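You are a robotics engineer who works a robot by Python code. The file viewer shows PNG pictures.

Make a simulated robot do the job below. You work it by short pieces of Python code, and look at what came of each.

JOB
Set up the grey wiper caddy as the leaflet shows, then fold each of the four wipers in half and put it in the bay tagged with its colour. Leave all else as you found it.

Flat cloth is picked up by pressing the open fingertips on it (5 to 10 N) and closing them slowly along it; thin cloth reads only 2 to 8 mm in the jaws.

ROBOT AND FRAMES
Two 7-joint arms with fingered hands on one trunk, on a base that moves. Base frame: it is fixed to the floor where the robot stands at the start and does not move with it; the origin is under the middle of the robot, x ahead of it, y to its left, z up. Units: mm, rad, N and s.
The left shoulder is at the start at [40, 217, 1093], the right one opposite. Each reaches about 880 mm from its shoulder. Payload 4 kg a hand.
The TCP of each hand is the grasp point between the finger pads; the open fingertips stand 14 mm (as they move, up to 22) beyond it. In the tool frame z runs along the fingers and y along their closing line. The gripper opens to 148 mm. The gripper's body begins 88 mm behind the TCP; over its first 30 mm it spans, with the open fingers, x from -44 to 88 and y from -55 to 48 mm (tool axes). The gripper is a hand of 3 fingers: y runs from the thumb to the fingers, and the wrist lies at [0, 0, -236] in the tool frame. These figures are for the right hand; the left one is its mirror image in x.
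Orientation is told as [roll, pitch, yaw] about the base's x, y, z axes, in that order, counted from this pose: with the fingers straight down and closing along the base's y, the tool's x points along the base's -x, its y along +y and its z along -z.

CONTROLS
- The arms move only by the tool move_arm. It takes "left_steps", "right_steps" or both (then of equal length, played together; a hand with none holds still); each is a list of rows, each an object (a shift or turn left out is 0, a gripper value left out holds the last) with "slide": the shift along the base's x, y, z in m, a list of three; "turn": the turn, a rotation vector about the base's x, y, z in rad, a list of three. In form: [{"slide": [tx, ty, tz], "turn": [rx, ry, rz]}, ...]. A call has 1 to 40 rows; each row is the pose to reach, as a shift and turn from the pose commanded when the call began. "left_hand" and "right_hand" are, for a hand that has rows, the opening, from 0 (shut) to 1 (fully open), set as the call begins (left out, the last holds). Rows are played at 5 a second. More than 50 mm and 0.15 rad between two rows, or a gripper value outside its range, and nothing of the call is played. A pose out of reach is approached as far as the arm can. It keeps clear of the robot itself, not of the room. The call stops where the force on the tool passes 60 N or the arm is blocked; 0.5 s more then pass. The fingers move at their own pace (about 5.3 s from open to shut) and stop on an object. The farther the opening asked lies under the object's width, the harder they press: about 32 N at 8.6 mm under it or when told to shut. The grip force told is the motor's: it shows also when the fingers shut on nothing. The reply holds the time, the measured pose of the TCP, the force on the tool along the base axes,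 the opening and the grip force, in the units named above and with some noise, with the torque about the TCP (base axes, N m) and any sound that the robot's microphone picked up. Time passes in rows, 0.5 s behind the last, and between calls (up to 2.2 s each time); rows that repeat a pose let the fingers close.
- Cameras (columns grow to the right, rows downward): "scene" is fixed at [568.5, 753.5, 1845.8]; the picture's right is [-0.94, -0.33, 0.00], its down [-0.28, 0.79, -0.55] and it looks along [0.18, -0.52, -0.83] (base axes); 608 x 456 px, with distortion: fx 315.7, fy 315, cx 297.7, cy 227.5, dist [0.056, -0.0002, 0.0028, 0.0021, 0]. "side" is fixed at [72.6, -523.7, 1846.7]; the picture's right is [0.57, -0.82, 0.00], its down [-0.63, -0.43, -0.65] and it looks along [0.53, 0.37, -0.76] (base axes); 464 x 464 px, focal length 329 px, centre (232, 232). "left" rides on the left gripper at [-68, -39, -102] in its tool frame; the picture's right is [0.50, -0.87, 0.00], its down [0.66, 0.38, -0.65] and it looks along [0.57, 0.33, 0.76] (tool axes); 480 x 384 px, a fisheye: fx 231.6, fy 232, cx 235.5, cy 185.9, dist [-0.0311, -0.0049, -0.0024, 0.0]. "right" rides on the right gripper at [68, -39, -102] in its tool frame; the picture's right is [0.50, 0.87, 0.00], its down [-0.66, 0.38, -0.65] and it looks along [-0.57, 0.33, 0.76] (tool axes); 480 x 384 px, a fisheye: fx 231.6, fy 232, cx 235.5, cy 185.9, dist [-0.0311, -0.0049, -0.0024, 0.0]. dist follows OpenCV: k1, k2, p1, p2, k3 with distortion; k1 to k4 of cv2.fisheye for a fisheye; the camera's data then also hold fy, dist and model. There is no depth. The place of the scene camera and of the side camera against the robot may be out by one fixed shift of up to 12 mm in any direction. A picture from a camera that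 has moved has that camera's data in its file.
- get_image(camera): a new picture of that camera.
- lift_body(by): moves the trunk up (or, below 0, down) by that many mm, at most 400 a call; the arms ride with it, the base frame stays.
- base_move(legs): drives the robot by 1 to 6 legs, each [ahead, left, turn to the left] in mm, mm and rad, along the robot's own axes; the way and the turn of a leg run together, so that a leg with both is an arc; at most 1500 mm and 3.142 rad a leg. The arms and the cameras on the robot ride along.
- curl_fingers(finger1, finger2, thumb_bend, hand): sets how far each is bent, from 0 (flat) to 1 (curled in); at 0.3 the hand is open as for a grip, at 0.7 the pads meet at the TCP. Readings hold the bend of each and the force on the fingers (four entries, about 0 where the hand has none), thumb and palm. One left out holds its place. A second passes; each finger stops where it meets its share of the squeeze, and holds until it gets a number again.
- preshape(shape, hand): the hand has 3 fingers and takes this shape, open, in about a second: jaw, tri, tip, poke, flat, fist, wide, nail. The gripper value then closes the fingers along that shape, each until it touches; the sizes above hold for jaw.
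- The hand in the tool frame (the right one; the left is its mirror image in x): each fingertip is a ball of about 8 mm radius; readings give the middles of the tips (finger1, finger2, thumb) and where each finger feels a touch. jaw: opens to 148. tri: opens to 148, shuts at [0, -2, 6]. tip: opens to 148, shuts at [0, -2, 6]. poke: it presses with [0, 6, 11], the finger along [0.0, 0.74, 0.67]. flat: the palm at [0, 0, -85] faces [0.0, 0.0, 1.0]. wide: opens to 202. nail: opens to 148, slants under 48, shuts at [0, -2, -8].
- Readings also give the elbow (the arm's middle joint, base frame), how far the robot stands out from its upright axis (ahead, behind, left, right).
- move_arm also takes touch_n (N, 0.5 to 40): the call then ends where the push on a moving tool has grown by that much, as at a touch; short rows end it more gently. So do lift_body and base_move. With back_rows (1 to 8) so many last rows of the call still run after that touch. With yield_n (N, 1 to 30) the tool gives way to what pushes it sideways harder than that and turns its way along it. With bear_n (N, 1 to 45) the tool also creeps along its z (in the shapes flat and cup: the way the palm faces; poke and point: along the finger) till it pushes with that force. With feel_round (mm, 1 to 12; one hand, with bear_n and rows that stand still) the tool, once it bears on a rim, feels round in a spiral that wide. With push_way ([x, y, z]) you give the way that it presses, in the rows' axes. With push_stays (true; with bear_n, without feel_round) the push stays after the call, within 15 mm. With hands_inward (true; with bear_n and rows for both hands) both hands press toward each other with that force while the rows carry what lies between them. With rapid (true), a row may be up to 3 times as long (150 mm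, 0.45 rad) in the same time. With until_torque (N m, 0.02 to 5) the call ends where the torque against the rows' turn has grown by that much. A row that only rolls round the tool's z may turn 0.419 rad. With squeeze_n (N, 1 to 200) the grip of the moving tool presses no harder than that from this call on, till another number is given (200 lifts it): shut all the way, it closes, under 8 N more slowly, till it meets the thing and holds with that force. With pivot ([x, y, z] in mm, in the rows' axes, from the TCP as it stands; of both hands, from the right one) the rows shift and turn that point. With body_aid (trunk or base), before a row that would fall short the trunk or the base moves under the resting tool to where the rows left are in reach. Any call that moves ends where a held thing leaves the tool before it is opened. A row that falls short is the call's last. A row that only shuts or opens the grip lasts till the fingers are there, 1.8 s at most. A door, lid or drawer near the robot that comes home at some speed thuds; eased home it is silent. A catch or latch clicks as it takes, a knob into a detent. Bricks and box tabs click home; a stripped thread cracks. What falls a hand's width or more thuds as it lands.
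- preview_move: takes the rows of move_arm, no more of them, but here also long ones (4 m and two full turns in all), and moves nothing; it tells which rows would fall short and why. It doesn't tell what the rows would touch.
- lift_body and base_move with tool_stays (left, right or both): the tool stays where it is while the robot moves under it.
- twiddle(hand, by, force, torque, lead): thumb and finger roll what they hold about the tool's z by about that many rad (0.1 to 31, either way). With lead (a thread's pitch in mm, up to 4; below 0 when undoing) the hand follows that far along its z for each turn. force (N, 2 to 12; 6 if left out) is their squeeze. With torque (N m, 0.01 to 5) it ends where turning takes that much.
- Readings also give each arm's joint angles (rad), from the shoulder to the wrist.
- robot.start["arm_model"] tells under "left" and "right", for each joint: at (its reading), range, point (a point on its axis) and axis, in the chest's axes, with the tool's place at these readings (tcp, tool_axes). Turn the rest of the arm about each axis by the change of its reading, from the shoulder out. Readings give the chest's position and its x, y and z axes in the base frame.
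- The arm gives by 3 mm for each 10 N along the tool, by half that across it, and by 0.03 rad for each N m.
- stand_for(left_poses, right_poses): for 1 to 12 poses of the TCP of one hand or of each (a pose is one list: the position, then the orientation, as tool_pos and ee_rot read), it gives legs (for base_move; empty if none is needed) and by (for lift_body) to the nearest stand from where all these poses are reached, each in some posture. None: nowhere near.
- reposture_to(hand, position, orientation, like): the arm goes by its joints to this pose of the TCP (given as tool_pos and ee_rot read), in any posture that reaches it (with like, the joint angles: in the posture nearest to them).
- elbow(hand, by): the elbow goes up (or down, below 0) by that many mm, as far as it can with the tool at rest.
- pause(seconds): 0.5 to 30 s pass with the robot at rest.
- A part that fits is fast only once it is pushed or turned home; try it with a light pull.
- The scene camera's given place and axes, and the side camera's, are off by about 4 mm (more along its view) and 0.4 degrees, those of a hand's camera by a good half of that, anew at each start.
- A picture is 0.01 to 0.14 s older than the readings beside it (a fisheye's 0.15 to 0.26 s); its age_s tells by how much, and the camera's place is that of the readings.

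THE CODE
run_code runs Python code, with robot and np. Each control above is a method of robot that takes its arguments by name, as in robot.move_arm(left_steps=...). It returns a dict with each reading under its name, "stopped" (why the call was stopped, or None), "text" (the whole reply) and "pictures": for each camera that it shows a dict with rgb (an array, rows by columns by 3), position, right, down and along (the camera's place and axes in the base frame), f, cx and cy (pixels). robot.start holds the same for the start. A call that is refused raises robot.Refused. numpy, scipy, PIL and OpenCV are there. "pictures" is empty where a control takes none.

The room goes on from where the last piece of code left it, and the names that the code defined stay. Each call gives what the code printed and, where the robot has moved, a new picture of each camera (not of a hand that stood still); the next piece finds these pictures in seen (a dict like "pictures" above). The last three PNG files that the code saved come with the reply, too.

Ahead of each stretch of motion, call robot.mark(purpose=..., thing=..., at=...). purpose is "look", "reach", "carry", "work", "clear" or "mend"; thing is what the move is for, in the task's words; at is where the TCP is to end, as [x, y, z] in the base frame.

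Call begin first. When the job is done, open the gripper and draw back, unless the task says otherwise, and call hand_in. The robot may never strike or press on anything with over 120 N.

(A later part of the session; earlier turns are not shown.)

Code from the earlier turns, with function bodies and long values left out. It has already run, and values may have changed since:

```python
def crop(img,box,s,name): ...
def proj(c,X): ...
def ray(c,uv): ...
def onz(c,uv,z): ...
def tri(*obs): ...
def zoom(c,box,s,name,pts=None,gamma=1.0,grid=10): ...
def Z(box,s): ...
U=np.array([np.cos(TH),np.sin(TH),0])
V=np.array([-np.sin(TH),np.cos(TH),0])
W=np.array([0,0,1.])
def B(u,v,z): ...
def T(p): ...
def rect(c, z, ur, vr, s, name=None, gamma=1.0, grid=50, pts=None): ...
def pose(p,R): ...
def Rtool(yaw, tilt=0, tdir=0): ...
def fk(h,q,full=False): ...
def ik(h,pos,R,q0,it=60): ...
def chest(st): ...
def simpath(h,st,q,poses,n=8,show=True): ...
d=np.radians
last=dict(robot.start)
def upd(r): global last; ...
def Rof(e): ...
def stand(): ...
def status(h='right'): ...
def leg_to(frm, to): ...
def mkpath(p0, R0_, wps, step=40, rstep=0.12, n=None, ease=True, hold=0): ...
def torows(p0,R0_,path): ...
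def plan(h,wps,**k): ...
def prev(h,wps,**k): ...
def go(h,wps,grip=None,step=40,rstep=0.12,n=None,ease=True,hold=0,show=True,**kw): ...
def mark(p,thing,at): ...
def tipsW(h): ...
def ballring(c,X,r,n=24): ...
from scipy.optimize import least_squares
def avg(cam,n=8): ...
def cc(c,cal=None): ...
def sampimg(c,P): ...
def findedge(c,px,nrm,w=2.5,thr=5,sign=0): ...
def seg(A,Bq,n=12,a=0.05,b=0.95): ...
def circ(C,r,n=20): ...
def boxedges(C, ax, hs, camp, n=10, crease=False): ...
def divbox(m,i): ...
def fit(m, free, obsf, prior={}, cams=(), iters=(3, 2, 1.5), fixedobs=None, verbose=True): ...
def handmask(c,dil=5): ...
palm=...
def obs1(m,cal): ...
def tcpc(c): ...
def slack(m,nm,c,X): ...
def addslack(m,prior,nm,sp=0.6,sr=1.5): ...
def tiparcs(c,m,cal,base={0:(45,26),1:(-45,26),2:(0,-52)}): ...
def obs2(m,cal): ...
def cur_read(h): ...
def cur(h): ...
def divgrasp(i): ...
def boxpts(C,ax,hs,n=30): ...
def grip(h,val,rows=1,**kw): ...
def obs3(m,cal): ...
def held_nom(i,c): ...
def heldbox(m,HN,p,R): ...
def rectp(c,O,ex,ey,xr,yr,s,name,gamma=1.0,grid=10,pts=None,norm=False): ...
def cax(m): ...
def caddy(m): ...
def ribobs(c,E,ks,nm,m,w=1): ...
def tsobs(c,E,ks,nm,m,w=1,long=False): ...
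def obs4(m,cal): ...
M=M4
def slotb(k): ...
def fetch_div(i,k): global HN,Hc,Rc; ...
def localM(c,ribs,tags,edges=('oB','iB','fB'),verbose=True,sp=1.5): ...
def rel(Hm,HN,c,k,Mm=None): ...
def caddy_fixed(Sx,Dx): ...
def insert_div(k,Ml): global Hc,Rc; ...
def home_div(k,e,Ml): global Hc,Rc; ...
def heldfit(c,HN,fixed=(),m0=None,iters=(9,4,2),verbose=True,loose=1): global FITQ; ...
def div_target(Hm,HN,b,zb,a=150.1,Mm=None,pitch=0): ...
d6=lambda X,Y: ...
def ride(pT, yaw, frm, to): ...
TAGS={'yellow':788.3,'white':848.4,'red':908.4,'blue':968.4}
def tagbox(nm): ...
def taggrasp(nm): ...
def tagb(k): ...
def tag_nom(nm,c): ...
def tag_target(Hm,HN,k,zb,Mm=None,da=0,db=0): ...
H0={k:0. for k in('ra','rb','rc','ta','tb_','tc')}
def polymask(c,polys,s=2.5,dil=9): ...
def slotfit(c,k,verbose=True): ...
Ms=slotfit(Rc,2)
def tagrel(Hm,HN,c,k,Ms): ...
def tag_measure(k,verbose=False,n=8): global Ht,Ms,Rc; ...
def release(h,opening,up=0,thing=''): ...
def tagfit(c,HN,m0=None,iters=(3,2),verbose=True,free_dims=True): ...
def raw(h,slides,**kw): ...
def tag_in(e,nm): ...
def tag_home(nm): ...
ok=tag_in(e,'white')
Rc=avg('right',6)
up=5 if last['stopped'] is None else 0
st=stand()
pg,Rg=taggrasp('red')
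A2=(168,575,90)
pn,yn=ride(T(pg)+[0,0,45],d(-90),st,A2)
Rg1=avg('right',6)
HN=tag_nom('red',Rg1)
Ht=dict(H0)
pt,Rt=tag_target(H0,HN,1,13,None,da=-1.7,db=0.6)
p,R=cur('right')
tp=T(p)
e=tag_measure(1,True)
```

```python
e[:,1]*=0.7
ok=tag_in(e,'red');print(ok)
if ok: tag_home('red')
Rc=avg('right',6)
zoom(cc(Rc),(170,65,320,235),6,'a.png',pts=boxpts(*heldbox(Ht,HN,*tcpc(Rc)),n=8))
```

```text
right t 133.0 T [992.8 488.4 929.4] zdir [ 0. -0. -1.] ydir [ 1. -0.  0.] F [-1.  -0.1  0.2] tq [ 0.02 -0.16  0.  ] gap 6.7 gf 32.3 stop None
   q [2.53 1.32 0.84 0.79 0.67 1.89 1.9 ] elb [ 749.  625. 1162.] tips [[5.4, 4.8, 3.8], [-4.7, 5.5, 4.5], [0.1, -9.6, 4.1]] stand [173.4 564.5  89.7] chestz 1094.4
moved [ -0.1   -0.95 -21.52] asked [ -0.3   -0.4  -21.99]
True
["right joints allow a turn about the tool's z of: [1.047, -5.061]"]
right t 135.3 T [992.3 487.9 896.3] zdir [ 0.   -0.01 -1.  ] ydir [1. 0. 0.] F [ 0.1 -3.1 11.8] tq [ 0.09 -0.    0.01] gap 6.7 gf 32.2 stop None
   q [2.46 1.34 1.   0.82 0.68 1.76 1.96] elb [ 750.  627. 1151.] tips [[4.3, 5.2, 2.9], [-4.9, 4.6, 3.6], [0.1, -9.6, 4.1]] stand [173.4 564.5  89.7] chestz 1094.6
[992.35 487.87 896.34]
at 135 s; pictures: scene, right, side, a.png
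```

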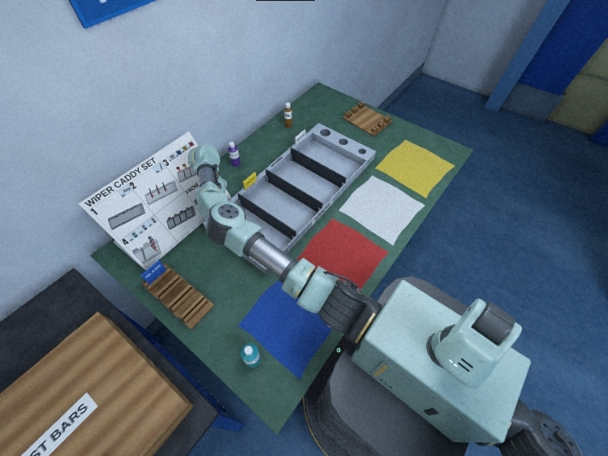

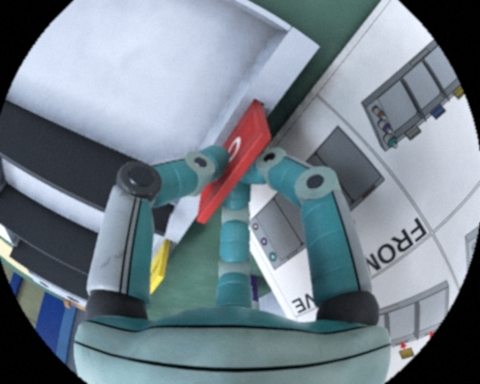

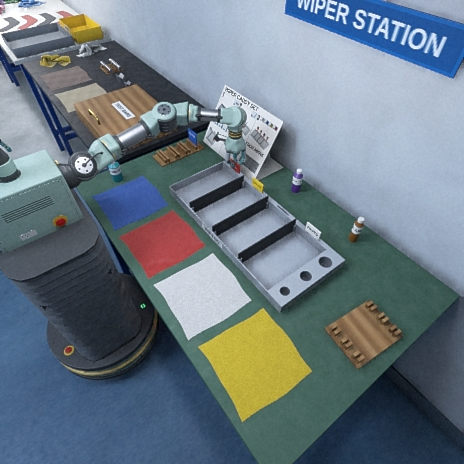

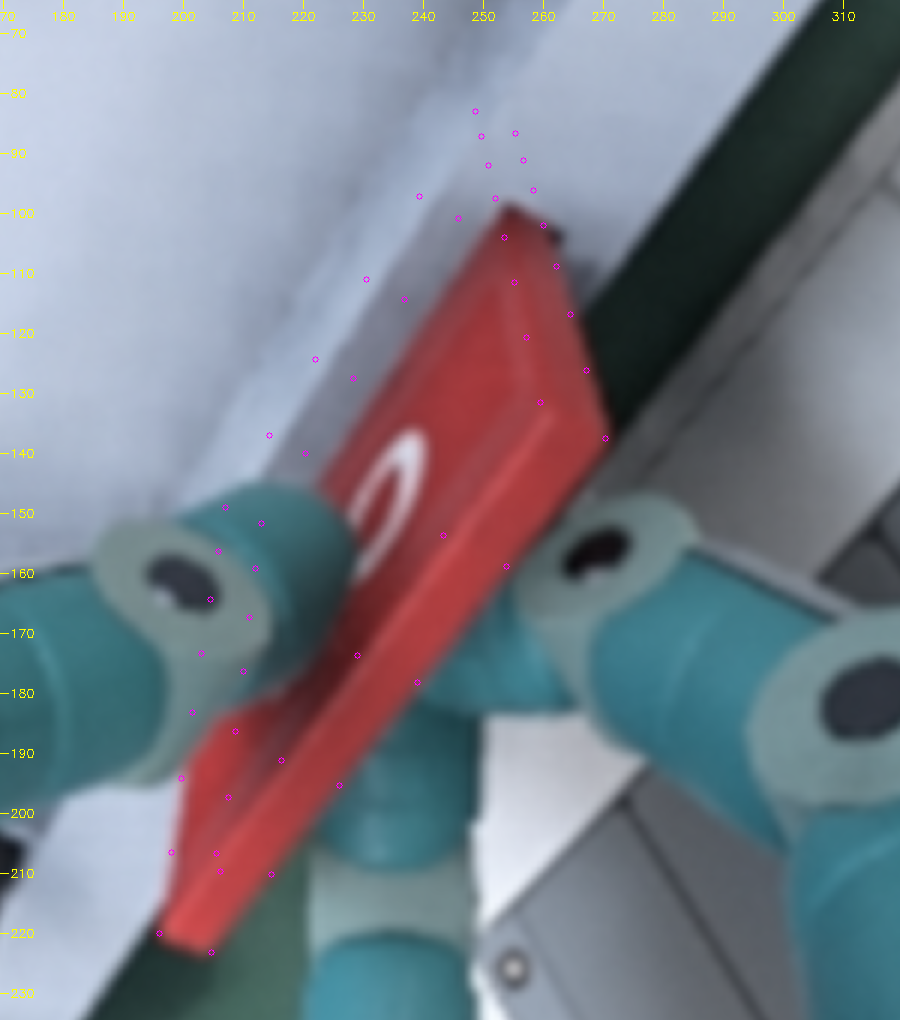

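```python
release('right',28,5,'red tag')
p,R=cur('right');tp=T(p)
TAGS['blue']=969.1;TV=812.9
pg,Rg=taggrasp('blue');mark('reach','blue tag',pg)
wp=[(p+32*W,R),(B(tp[0]-10,tp[1]+70,940),R),(pg+B(0,-70,36),Rg),(pg+28*W,Rg),(pg,Rg)]
r=prev('right',wp+[(pg+40*W,Rg),(B(965,740,975),Rg),(B(950,620,985),Rg)],step=42)
assert 'every row' in r['text']
r=go('right',wp,step=42)
r=grip('right',0)
Rg1=avg('right',6)
zoom(cc(Rg1),(170,60,420,260),4,'b.png',pts=sum([boxpts(*tagbox(n),n=12) for n in ('blue',)],[]),grid=20)
zoom(cc(Rg1),(0,0,480,384),2.5,'c.png',grid=0)
```

```text
right t 136.7 T [992.6 488.6 895.8] zdir [ 0. -0. -1.] ydir [ 1. -0.  0.] F [-0.3  0.3  0.5] tq [-0.06 -0.05 -0.01] gap 27.8 gf 0.1 stop None
   q [2.46 1.34 1.   0.83 0.68 1.77 1.95] elb [ 750.  628. 1152.] tips [[17.9, 11.6, 5.8], [-19.0, 10.0, 5.2], [0.4, -22.0, 6.4]] stand [173.4 564.6  89.7] chestz 1094.4
18 every row is in reach
right fingertips at the last pose, as now bent (base frame): [[1113.0, 300.0, 978.0], [1101.0, 265.0, 978.0], [1076.0, 293.0, 978.0]]
["right joints allow a turn about the tool's z of: [0.698, -6.283]"]
right t 139.6 T [973.  812.9 903. ] zdir [-0.  0. -1.] ydir [ 1. -0. -0.] F [ 0.3 -0.1  0.1] tq [0.02 0.06 0.  ] gap 27.8 gf 0.2 stop None
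   q [1.85 0.89 1.63 0.79 0.69 1.82 2.48] elb [ 691.  804. 1151.] tips [[17.9, 11.6, 5.8], [-19.0, 10.0, 5.2], [0.4, -22.0, 6.4]] stand [173.4 564.5  89.7] chestz 1094.3
right t 141.4 T [972.8 812.8 902.7] zdir [-0.  0. -1.] ydir [ 1. -0. -0.] F [-0.4 -0.3  0.1] tq [ 0.04  0.1  -0.01] gap 7.0 gf 32.1 stop None
   q [1.85 0.89 1.63 0.79 0.69 1.82 2.48] elb [ 691.  804. 1151.] tips [[5.0, 4.8, 3.9], [-5.0, 5.6, 3.9], [-0.1, -11.0, 4.9]] stand [173.4 564.5  89.7] chestz 1094.3
   ff [30.4, 28.7, 0.1, 0.1, 32.2, 0.0] bend [0.71, 0.71, 0.67]
at 141 s; pictures: scene, right, side, b.png, c.png
```

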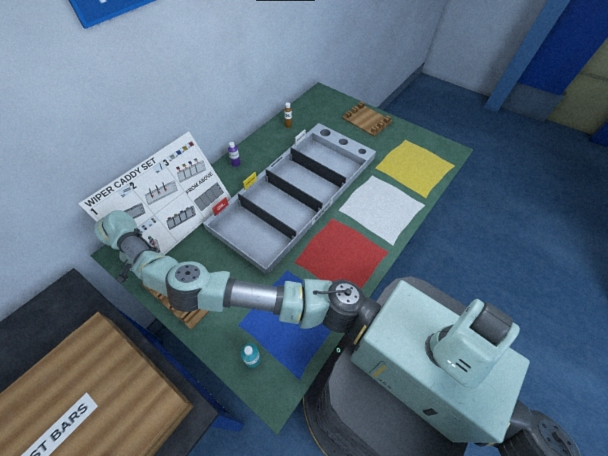

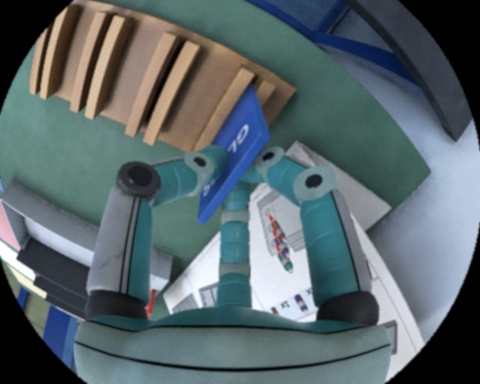

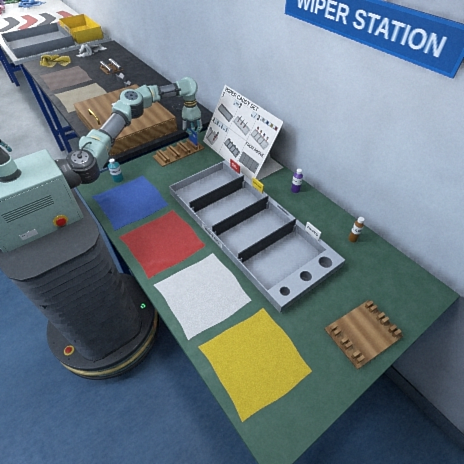

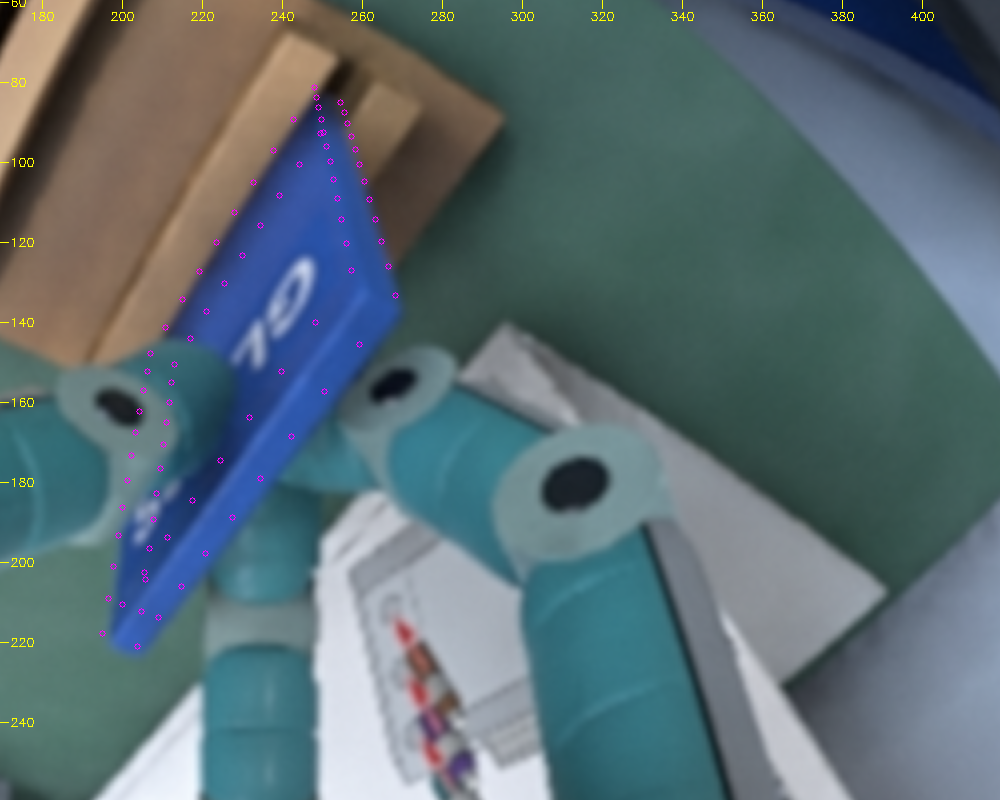

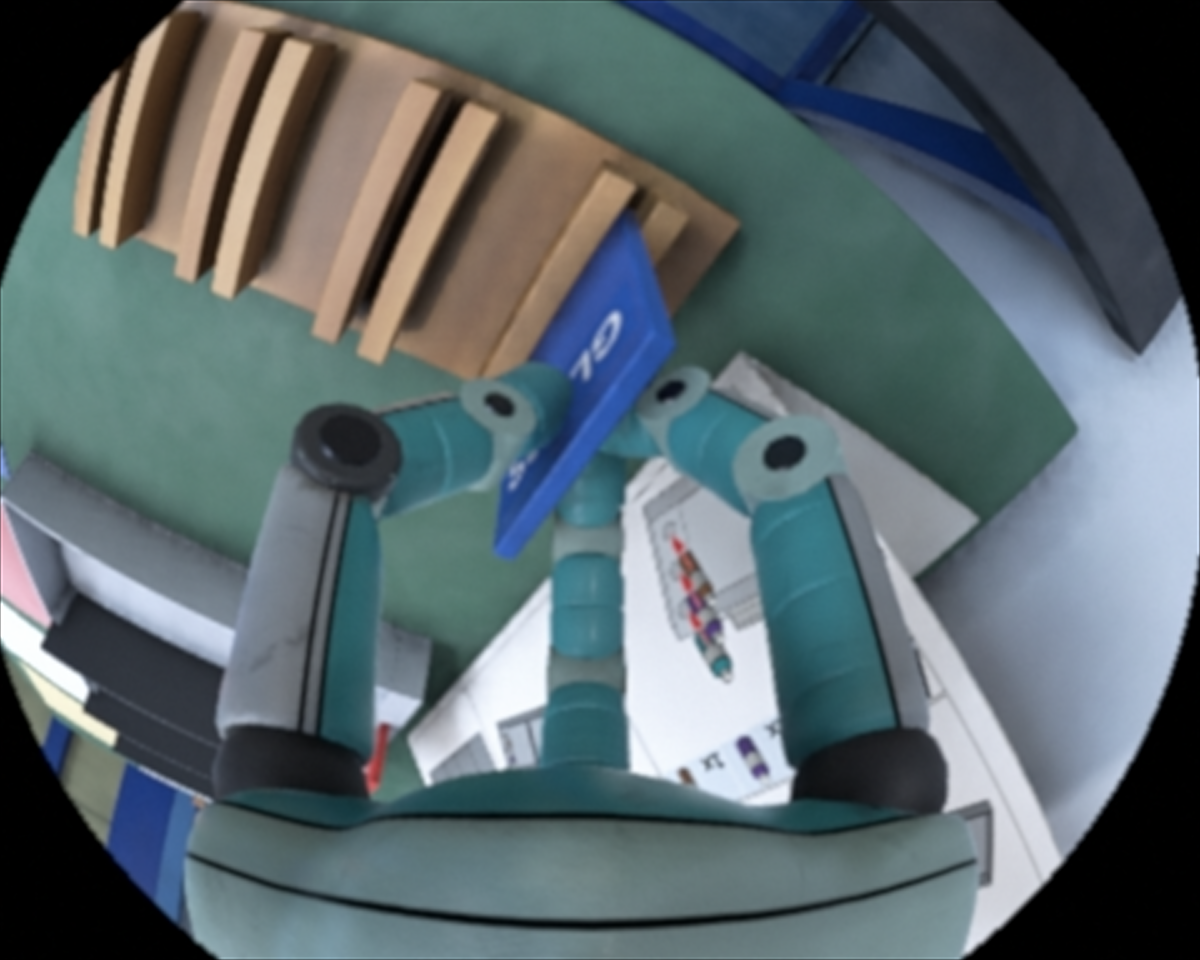

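```python
HN=tag_nom('blue',Rg1);Ht=dict(H0);Ht.update(tb_=1.2,tc=1,ra=-10)
pt,Rt=tag_target(Ht,HN,3,14,None,da=-1.2,db=0.2);print(T(pt))
Rt=Rtool(d(-90)+M['psi']/1000)
p,R=cur('right');tp=T(p)
mark('carry','blue tag',pt-54*W)
r=go('right',[(p+35*W,R),(B(tp[0]-8,tp[1]-70,972),R),(B(962,585,984),Rt)],step=44)
r=upd(robot.base_move(legs=[leg_to(stand(),(174,165,90))]));status('right')
pt=tag_target(dict(H0,tb_=1.2+0.65,tc=1),HN,3,14,None,da=-1.2-0.6,db=0.2)[0];print(T(pt))
r=go('right',[(pt+B(-3,6,16),Rt),(pt,Rt)],step=20,hold=2)
e=tag_measure(3,True)
zoom(cc(Rc),(195,65,285,155),11,'a.png',pts=boxpts(*heldbox(Ht,HN,*tcpc(Rc)),n=12))
```

```text
[990.78 157.59 950.51]
["right joints allow a turn about the tool's z of: [1.745, -5.411]"]
right t 143.8 T [962.  585.1 984.2] zdir [ 0. -0. -1.] ydir [ 1.   -0.01  0.  ] F [-0.4 -0.1  0.4] tq [ 0.02 -0.06 -0.01] gap 6.7 gf 32.1 stop None
   q [2.42 1.   1.17 1.08 0.49 1.78 2.02] elb [ 711.  710. 1233.] tips [[4.9, 4.4, 3.5], [-3.4, 5.4, 3.2], [-0.1, -11.0, 4.9]] stand [173.4 564.5  89.7] chestz 1093.4
right t 147.2 T [961.7 186.9 984.5] zdir [ 0. -0. -1.] ydir [ 1.   -0.01  0.  ] F [ 0.5 -0.  -0.5] tq [0.01 0.09 0.  ] gap 7.0 gf 32.2 stop None
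   q [2.42 1.   1.17 1.08 0.48 1.78 2.02] elb [ 711.  311. 1233.] tips [[9.0, 1.2, 5.1], [1.5, 6.5, 1.4], [-0.1, -11.0, 4.9]] stand [170.9 167.7  89.7] chestz 1093.5
[989.56 157.59 950.48]
["right joints allow a turn about the tool's z of: [1.222, -5.411]"]
right t 149.1 T [989.7 157.3 950.1] zdir [ 0. -0. -1.] ydir [ 1.   -0.01  0.  ] F [-0.8 -0.6  0.6] tq [ 0.08 -0.12  0.01] gap 6.7 gf 32.4 stop None
   q [2.46 1.16 1.12 0.89 0.53 1.79 2.05] elb [ 734.  272. 1198.] tips [[9.0, 1.2, 5.1], [0.9, 5.1, 0.6], [-0.1, -11.0, 4.9]] stand [170.9 167.7  89.7] chestz 1093.5
{'ra': '-0.2±6.7', 'rb': '16.4±12.1', 'rc': '-20.8±6.7', 'ta': '-0.6±0.6', 'tb_': '1.1±0.2', 'tc': '0.0±0.5'}
{(0, -1, -1): (6, -0.1), (0, -1, 1): (6, 0.34), (0, 1, 1): (6, -0.1), (2, -1, -1): (3, 0.08), (2, -1, 1): (2, -1.0), (2, 1, -1): (2, 0.51)}
{'u0': '682.6±0.8', 'v0': '-162.4±0.7', 'psi': '-4.4±2.0', 'ta_': '303.9±0.2', 'tl': '35.4±0.4'}
{'f': (12, -0.01), 'n': (4, 0.0), 'oB': (10, 0.0)}
{'ra': -0.2, 'rb': 16.4, 'rc': -20.8, 'ta': -0.6, 'tb_': 1.1, 'tc': 0.0} {'u0': 682.6, 'v0': -162.4, 'psi': -4.4, 'ta_': 303.9, 'tl': 35.4}
left,right bottom corners (du,dv,dz) [[0.32, 1.2, 13.07], [-1.2, 1.22, 12.13]] lean u,v -0.005 -0.013
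at 149 s; pictures: scene, right, left, side, a.png
```

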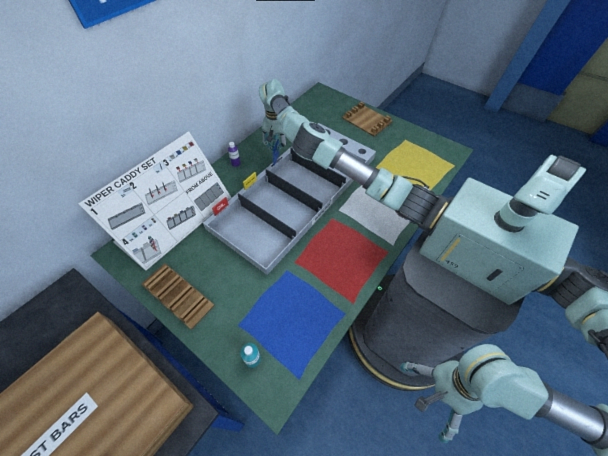

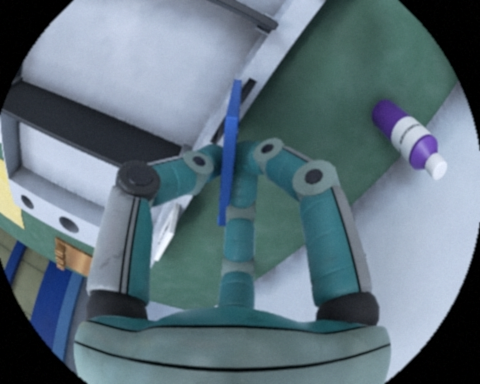

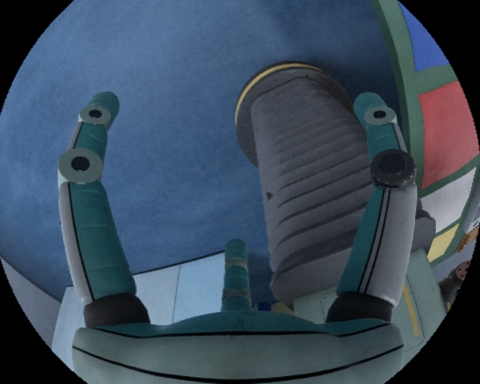

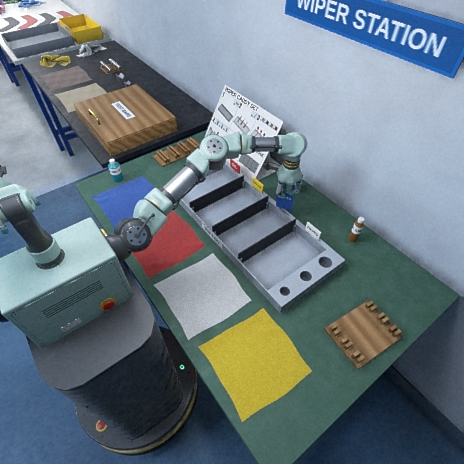

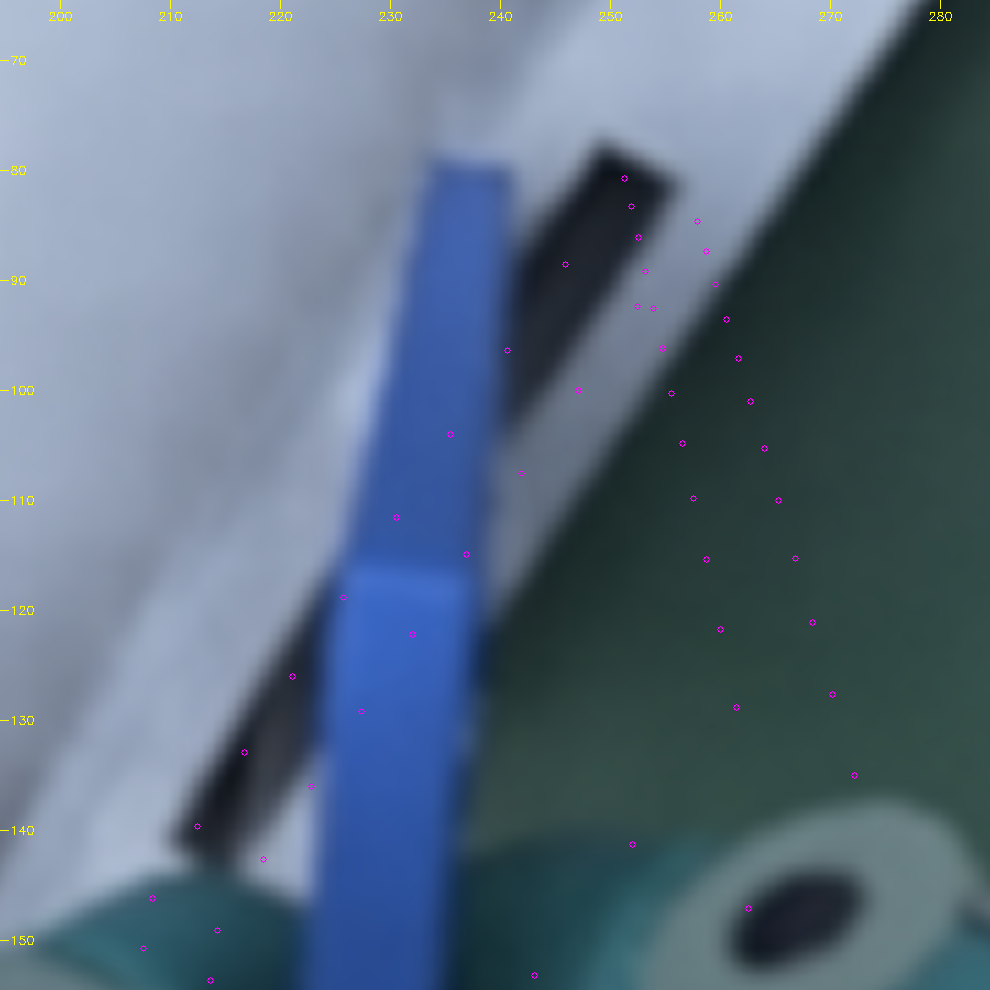

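```python
def reanchor(HN,Hm):
    C,ax,hs=heldbox(Hm,HN,np.zeros(3),np.eye(3));return {'C':C,'ax':ax,'hs':hs}
gt2=[palm,[(215,740),(280,465),(295,410),(375,405),(460,380),(530,360),(548,365),(548,430),(490,485),(380,515),(372,790)],[(790,780),(760,510),(690,450),(720,410),(740,380),(830,410),(865,490),(935,720),(950,760)]]
polymask(Rc,gt2,dil=3)
# corners picked by eye: bottom near, top near, top far (mid-thickness)
obs=[((237.3,79.2),(-1,-1)),((231.2,116.8),(-1,1))]
zoom(cc(Rc),(200,190,270,240),11,'b.png')
p,R=tcpc(Rc)
def rs(x):
    m=dict(zip(H0,x));C,ax,hs=heldbox(m,HN,p,R);r=[]
    for uv,(sa,sc) in obs+[((223.6,225.3),(1,1))]: r+=list((proj(cc(Rc),C+sa*35.3*ax[0]+sc*hs[2]*ax[2])[0]-uv)/0.5)
    return np.r_[r,x[0]/60,x[1]/60,x[3]/3,x[4]/2,(x[5]-1)/1.5]
s=least_squares(rs,[0,0,450,0,0,0]);print(s.x,s.fun)
Hb=dict(zip(H0,s.x))
zoom(cc(Rc),(190,65,290,240),6,'a.png',pts=boxpts(*heldbox(Hb,HN,p,R),n=12))
```

```text
[ 52.99 -25.02 443.43  -1.    -0.27   0.4 ] [-0.05 -0.09  0.03  0.03 -0.01  0.11  0.88 -0.42 -0.33 -0.13 -0.4 ]
at 149 s; pictures: b.png, a.png
```

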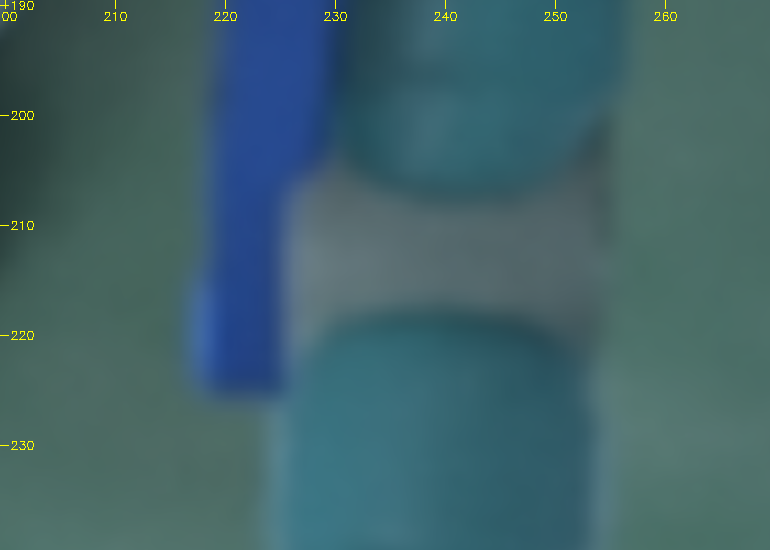

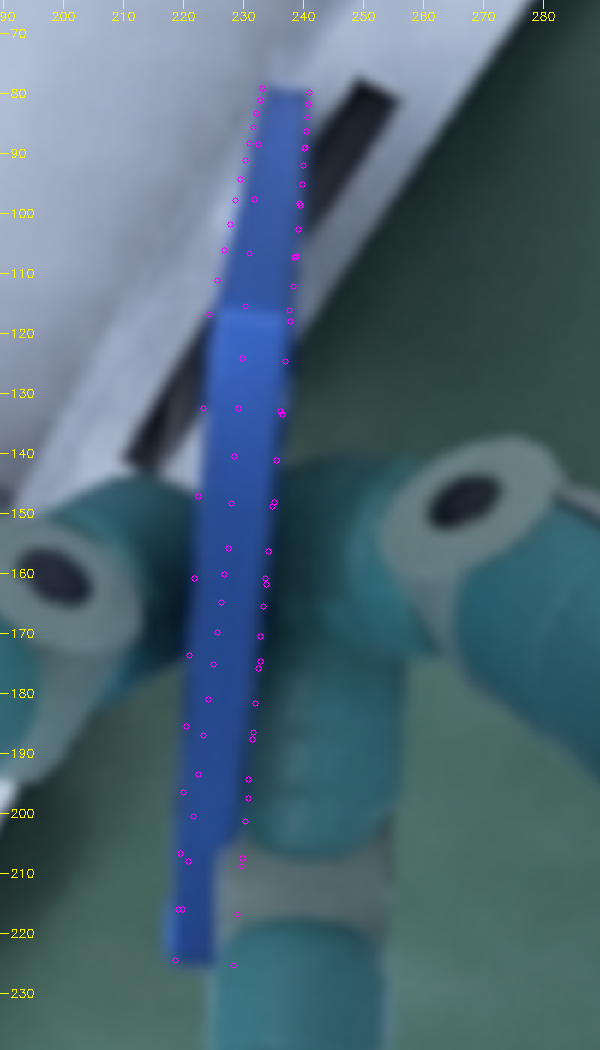

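```python
HN=reanchor(HN,Hb)
def tagfit2(c,HN,m0=None,iters=(3,2,1.5),verbose=True,**k):
    p,R=tcpc(c);m=dict(m0 or H0);hs=[70.4/2,5.85/2,HN['hs'][2]]
    def ob(m,cal):
        C,ax,_=heldbox(m,HN,p,R);o=[];P=lambda a,b,cc_:C+a*hs[0]*ax[0]+b*hs[1]*ax[1]+cc_*hs[2]*ax[2]
        o.append((c,'vl',*seg(P(-1,-1,-1),P(-1,-1,1),12),{}));o.append((c,'vr',*seg(P(-1,1,-1),P(-1,1,1),12,.05,.8),{}))
        o.append((c,'tl',*seg(P(-1,-1,1),P(1,-1,1),16,.03,.9),{'thr':3}));o.append((c,'tr',*seg(P(-1,1,1),P(1,1,1),12,.03,.75),{'thr':3,'w':0.5}))
        o.append((c,'b',*seg(P(-1,-1,-1),P(-1,1,-1),3,.3,.7),{}));o.append((c,'tn',*seg(P(-1,-1,1),P(-1,1,1),3,.3,.7),{'thr':2,'w':0.5}));o.append((c,'tf',*seg(P(1,-1,1),P(1,1,1),3,.2,.5),{}))
        return o
    pr={'ra':(0,30),'rb':(0,30),'rc':(0,30),'ta':(0,1.5),'tb_':(0,1.5),'tc':(0,0.8)}
    mm,_,dd,meas=fit(m,list(pr),ob,prior=pr,iters=iters,verbose=verbose)
    if verbose: print({k[2]:(len(r),round(float(np.median(r)),2)) for k,r in dd.items() if len(r)})
    return mm
Rc.pop('mask')
Ht=tagfit2(Rc,HN)
pt,Rt=tag_target(Ht,HN,3,11,Ms);print(T(pt),T(Rt[:,2]),T(Rt[:,1]))
mark('mend','blue tag',pt)
r=go('right',[(pt,Rt)],step=20,rstep=0.12,hold=3)
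Rc=avg('right',8);Ht=tagfit2(Rc,HN,Ht,iters=(4,3,2))
O,eu,ev=cax(Ms)
zoom(cc(Rc),(190,55,290,240),6,'a.png',pts=boxpts(*heldbox(Ht,HN,*tcpc(Rc)),n=12))
E,F=caddy(Ms);t=tagb(3)
sl=[F(Ms['ta_']+a*3.4,t+b*35.4) for a in(-1,1) for b in np.linspace(-1,1,9)]
zoom(cc(Rc),(205,55,265,115),16,'b.png',pts=sl)
e=tagrel(Ht,HN,Rc,3,Ms)
```

```text
{'ra': '0.2±2.0', 'rb': '-5.5±3.3', 'rc': '-18.3±2.6', 'ta': '-0.3±0.2', 'tb_': '-0.3±0.1', 'tc': '0.5±0.3'}
{'vl': (12, 0.05), 'vr': (10, -0.1), 'tl': (16, -0.01), 'tr': (12, -0.46), 'b': (3, 0.01), 'tn': (3, 0.11), 'tf': (3, -0.08)}
[990.91 154.69 947.33] [-0.05  0.04 -1.  ] [ 0.91 -0.42 -0.06]
["right joints allow a turn about the tool's z of: [0.698, -5.585]"]
right t 151.4 T [991.1 155.3 947.6] zdir [-0.05  0.05 -1.  ] ydir [ 0.91 -0.41 -0.06] F [-0.8 -0.2 -0.1] tq [ 0.02 -0.14  0.01] gap 6.7 gf 31.4 stop None
   q [2.44 1.25 0.99 0.75 0.56 2.   2.4 ] elb [ 743.  250. 1175.] tips [[9.0, 1.2, 5.1], [0.9, 5.1, 0.6], [-0.1, -11.0, 4.9]] stand [170.9 167.7  89.7] chestz 1093.5
{'ra': '5.8±1.9', 'rb': '12.3±3.6', 'rc': '-39.4±2.7', 'ta': '-1.1±0.2', 'tb_': '-0.4±0.1', 'tc': '1.6±0.3'}
{'vl': (12, -0.05), 'vr': (12, 0.11), 'tl': (15, 0.02), 'tr': (12, -0.12), 'b': (3, 0.08), 'tn': (3, 0.19), 'tf': (3, -0.21)}
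left,right bottom corners (du,dv,dz) [[0.95, 2.87, 13.14], [-0.18, 2.9, 11.62]] lean u,v -0.005 -0.022
at 151 s; pictures: scene, right, side, a.png, b.png
```

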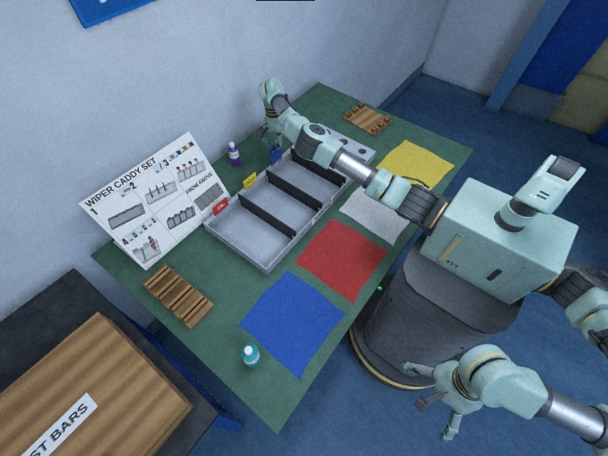

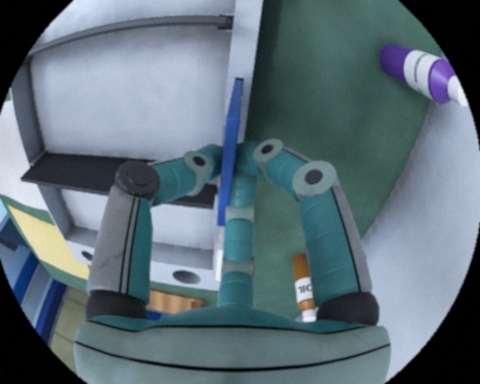

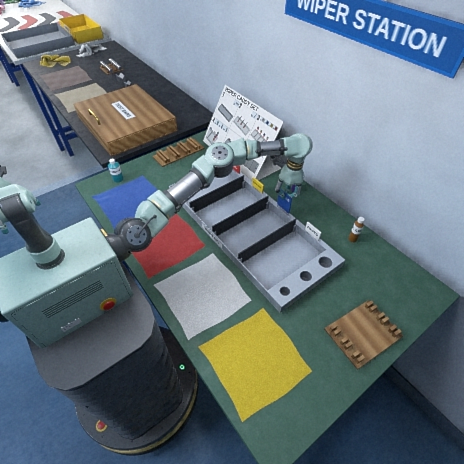

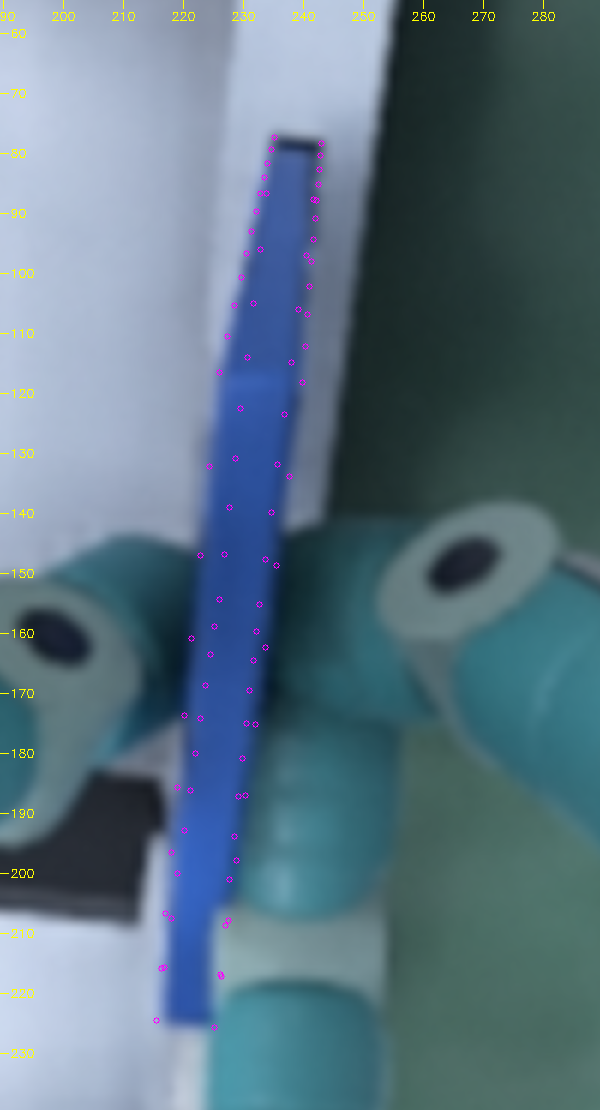

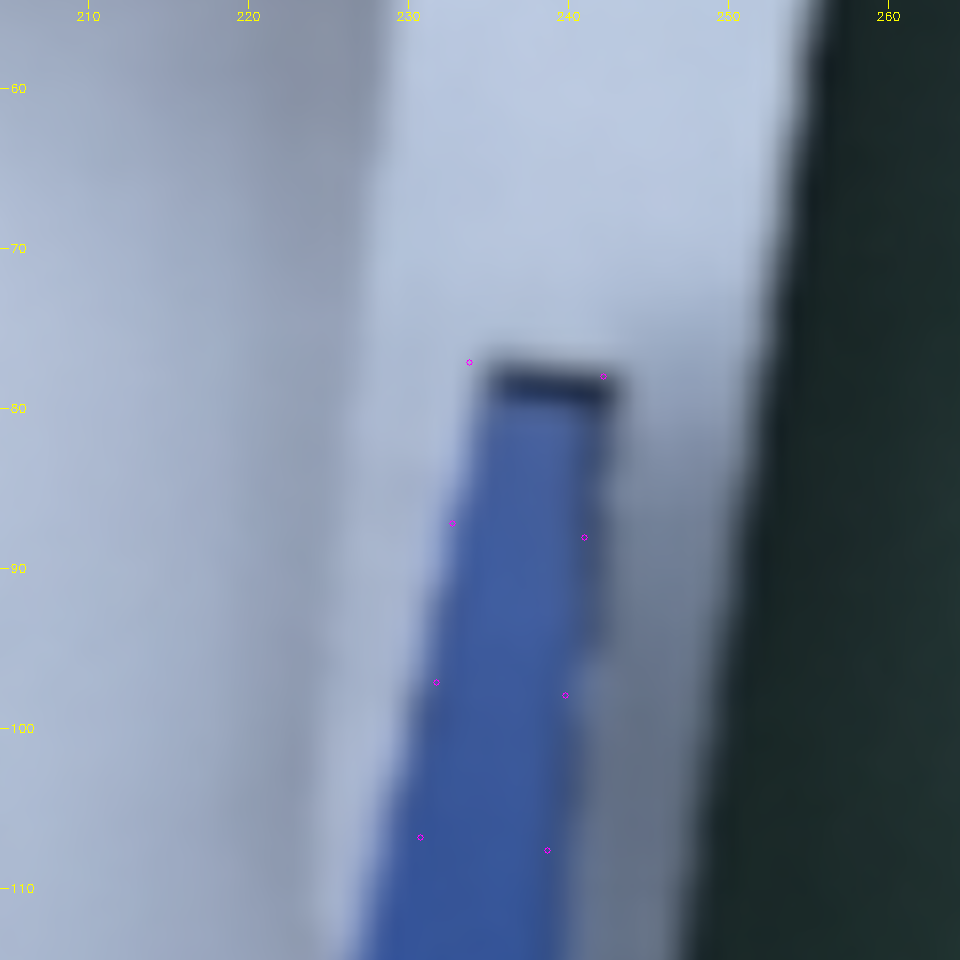

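```python
def tagfit2(c,HN,m0=None,iters=(3,2,1.5),verbose=True,**k):
    p,R=tcpc(c);m=dict(m0 or H0);hs=[70.4/2,5.85/2,HN['hs'][2]]
    def ob(m,cal):
        C,ax,_=heldbox(m,HN,p,R);o=[];P=lambda a,b,cc_:C+a*hs[0]*ax[0]+b*hs[1]*ax[1]+cc_*hs[2]*ax[2]
        o.append((c,'vl',*seg(P(-1,-1,-1),P(-1,-1,1),12),{}));o.append((c,'vr',*seg(P(-1,1,-1),P(-1,1,1),6,.6,.95),{'w':0.5}))
        o.append((c,'tl',*seg(P(-1,-1,1),P(1,-1,1),16,.03,.9),{'thr':3}));o.append((c,'tr',*seg(P(-1,1,1),P(1,1,1),12,.03,.75),{'thr':3,'w':0.5}))
        e=seg(P(-1,-1,-1),P(-1,1,-1),3,.3,.7);a=proj(cc(c),[e[0][1],e[0][1]+e[1][1],e[0][1]+10*ax[2]]);t=a[1]-a[0]
        o.append((c,'b',*e,{'sign':int(np.sign((a[2]-a[0])@np.array([-t[1],t[0]])))}));o.append((c,'tn',*seg(P(-1,-1,1),P(-1,1,1),3,.3,.7),{'thr':2,'w':0.5}));o.append((c,'tf',*seg(P(1,-1,1),P(1,1,1),3,.2,.5),{}))
        return o
    pr={'ra':(0,30),'rb':(0,30),'rc':(0,30),'ta':(0,1.5),'tb_':(0,1.5),'tc':(0,0.8)}
    mm,_,dd,meas=fit(m,list(pr),ob,prior=pr,iters=iters,verbose=verbose)
    if verbose: print({k[2]:(len(r),round(float(np.median(r)),2)) for k,r in dd.items() if len(r)})
    return mm
Ht=tagfit2(Rc,HN,dict(H0,rb=-5,rc=-25),iters=(2,1.5))
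def slotfit2(c,k,M0):
    m=dict(M0)
    def ob(m,cal):
        E,F=caddy(m);t=tagb(k)
        o=[(c,'n',*seg(F(m['ta_']-m['tw'],t+m['tl']),F(m['ta_']+m['tw'],t+m['tl']),4,.3,.7),{'ws':0.6})]
        o.append((c,'oB',*seg(F(m['Lu'],t-20),F(m['Lu'],t+130),20),{}))
        o.append((c,'oB2',*seg(F(m['Lu'],t-330),F(m['Lu'],t-260),4),{'w':0.01}))
        return o
    pr={'u0':(M0['u0'],2),'v0':(M0['v0'],2),'psi':(M0['psi'],3)}
    mm,_,dd,meas=fit(m,list(pr),ob,prior=pr,iters=(2,1.5));print({k[2]:(len(r),round(float(np.median(r)),2)) for k,r in dd.items() if len(r)});return mm
Ms2=slotfit2(Rc,3,Ms)
E,F=caddy(Ms2);t=tagb(3)
sl=[F(Ms['ta_']+a*3.4,t+b*35.4) for a in(-1,1) for b in np.linspace(-1,1,9)]
zoom(cc(Rc),(205,55,265,115),16,'b.png',pts=sl)
zoom(cc(Rc),(190,55,290,240),6,'a.png',pts=boxpts(*heldbox(Ht,HN,*tcpc(Rc)),n=12))
e=tagrel(Ht,HN,Rc,3,Ms2)
```

```text
{'ra': '1.1±2.3', 'rb': '-6.3±3.7', 'rc': '-38.6±2.8', 'ta': '-0.2±0.2', 'tb_': '-0.5±0.1', 'tc': '0.4±0.3'}
{'vl': (12, 0.07), 'vr': (6, 0.01), 'tl': (15, -0.04), 'tr': (12, 0.01), 'b': (3, 0.02), 'tn': (3, 0.14), 'tf': (3, -0.09)}
{'u0': '682.5±0.7', 'v0': '-161.7±0.6', 'psi': '-6.1±1.8'}
{'n': (4, 0.01), 'oB': (16, 0.01)}
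left,right bottom corners (du,dv,dz) [[0.0, 0.57, 11.33], [-0.95, 0.58, 11.11]] lean u,v -0.0 -0.003
at 151 s; pictures: b.png, a.png
```

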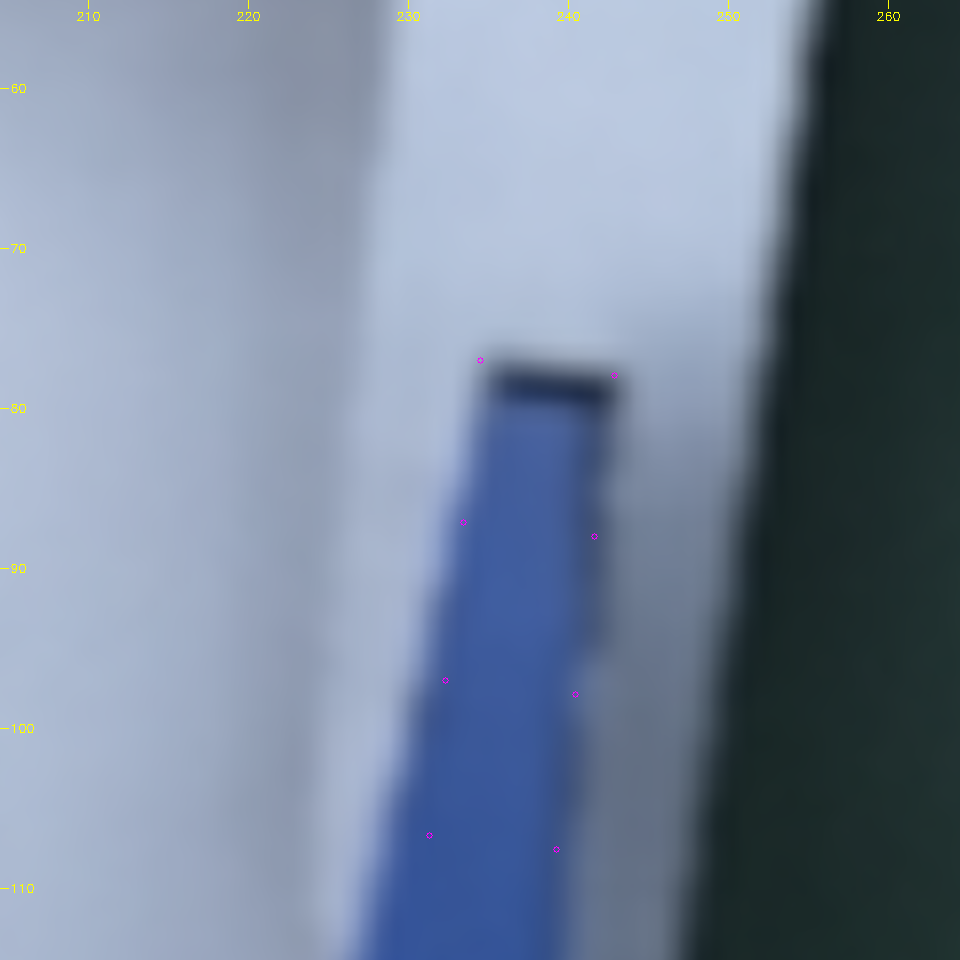

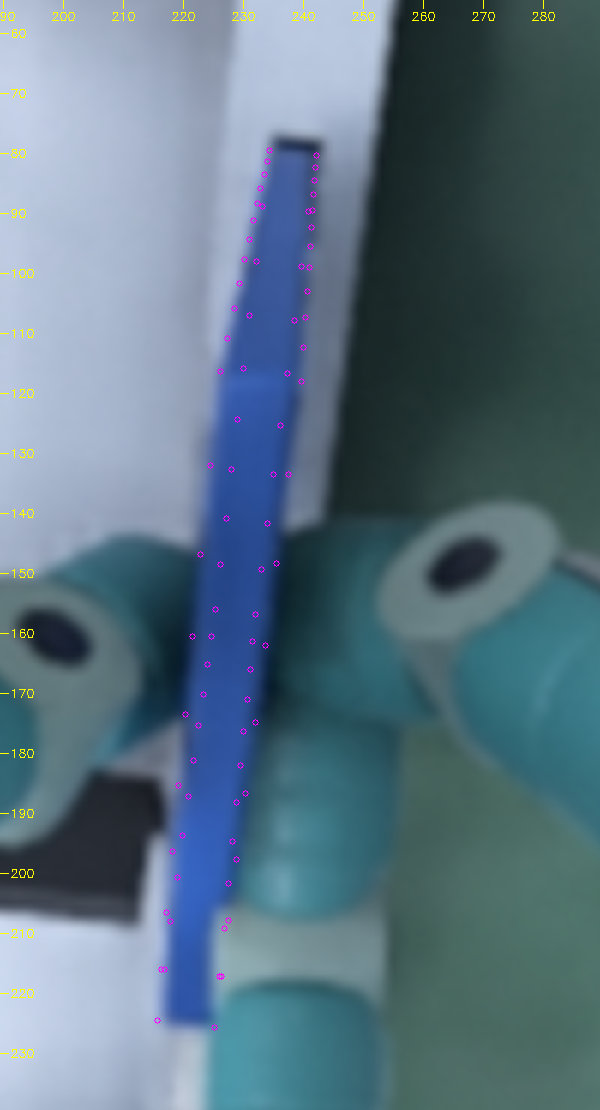

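```python
p,R=cur('right');h=11.2;c=0.7*U-0.35*V
zs=[-(h-4)*0.55,-(h-4)]+list(-(h-4)-2*np.arange(1,7))
mark('carry','blue tag',p-(h+40)*W)
r=upd(robot.move_arm(right_steps=[{'slide':[float(x)/1000 for x in c+z*W],'turn':[0,0,0.017]} for z in zs],touch_n=3.5));status('right')
p2,_=cur('right');print('moved',T(p2-p),'asked',T(c+zs[-1]*W))
Rc=avg('right',6)
zoom(cc(Rc),(190,55,290,240),6,'a.png',pts=boxpts(*heldbox(Ht,HN,*tcpc(Rc)),n=8))
```

```text
right t 153.7 T [992.1 154.9 928.6] zdir [-0.05  0.04 -1.  ] ydir [ 0.92 -0.4  -0.06] F [ 0.1 -0.7 -0.1] tq [0.12 0.03 0.01] gap 6.7 gf 32.1 stop None
   q [2.4  1.26 1.07 0.76 0.58 1.95 2.41] elb [ 745.  251. 1167.] tips [[9.0, 1.2, 5.1], [0.9, 5.1, 0.6], [-0.1, -11.0, 4.9]] stand [170.9 167.7  89.7] chestz 1093.5
moved [  0.97  -0.43 -18.98] asked [  0.7   -0.35 -19.2 ]
at 154 s; pictures: scene, right, side, a.png
```

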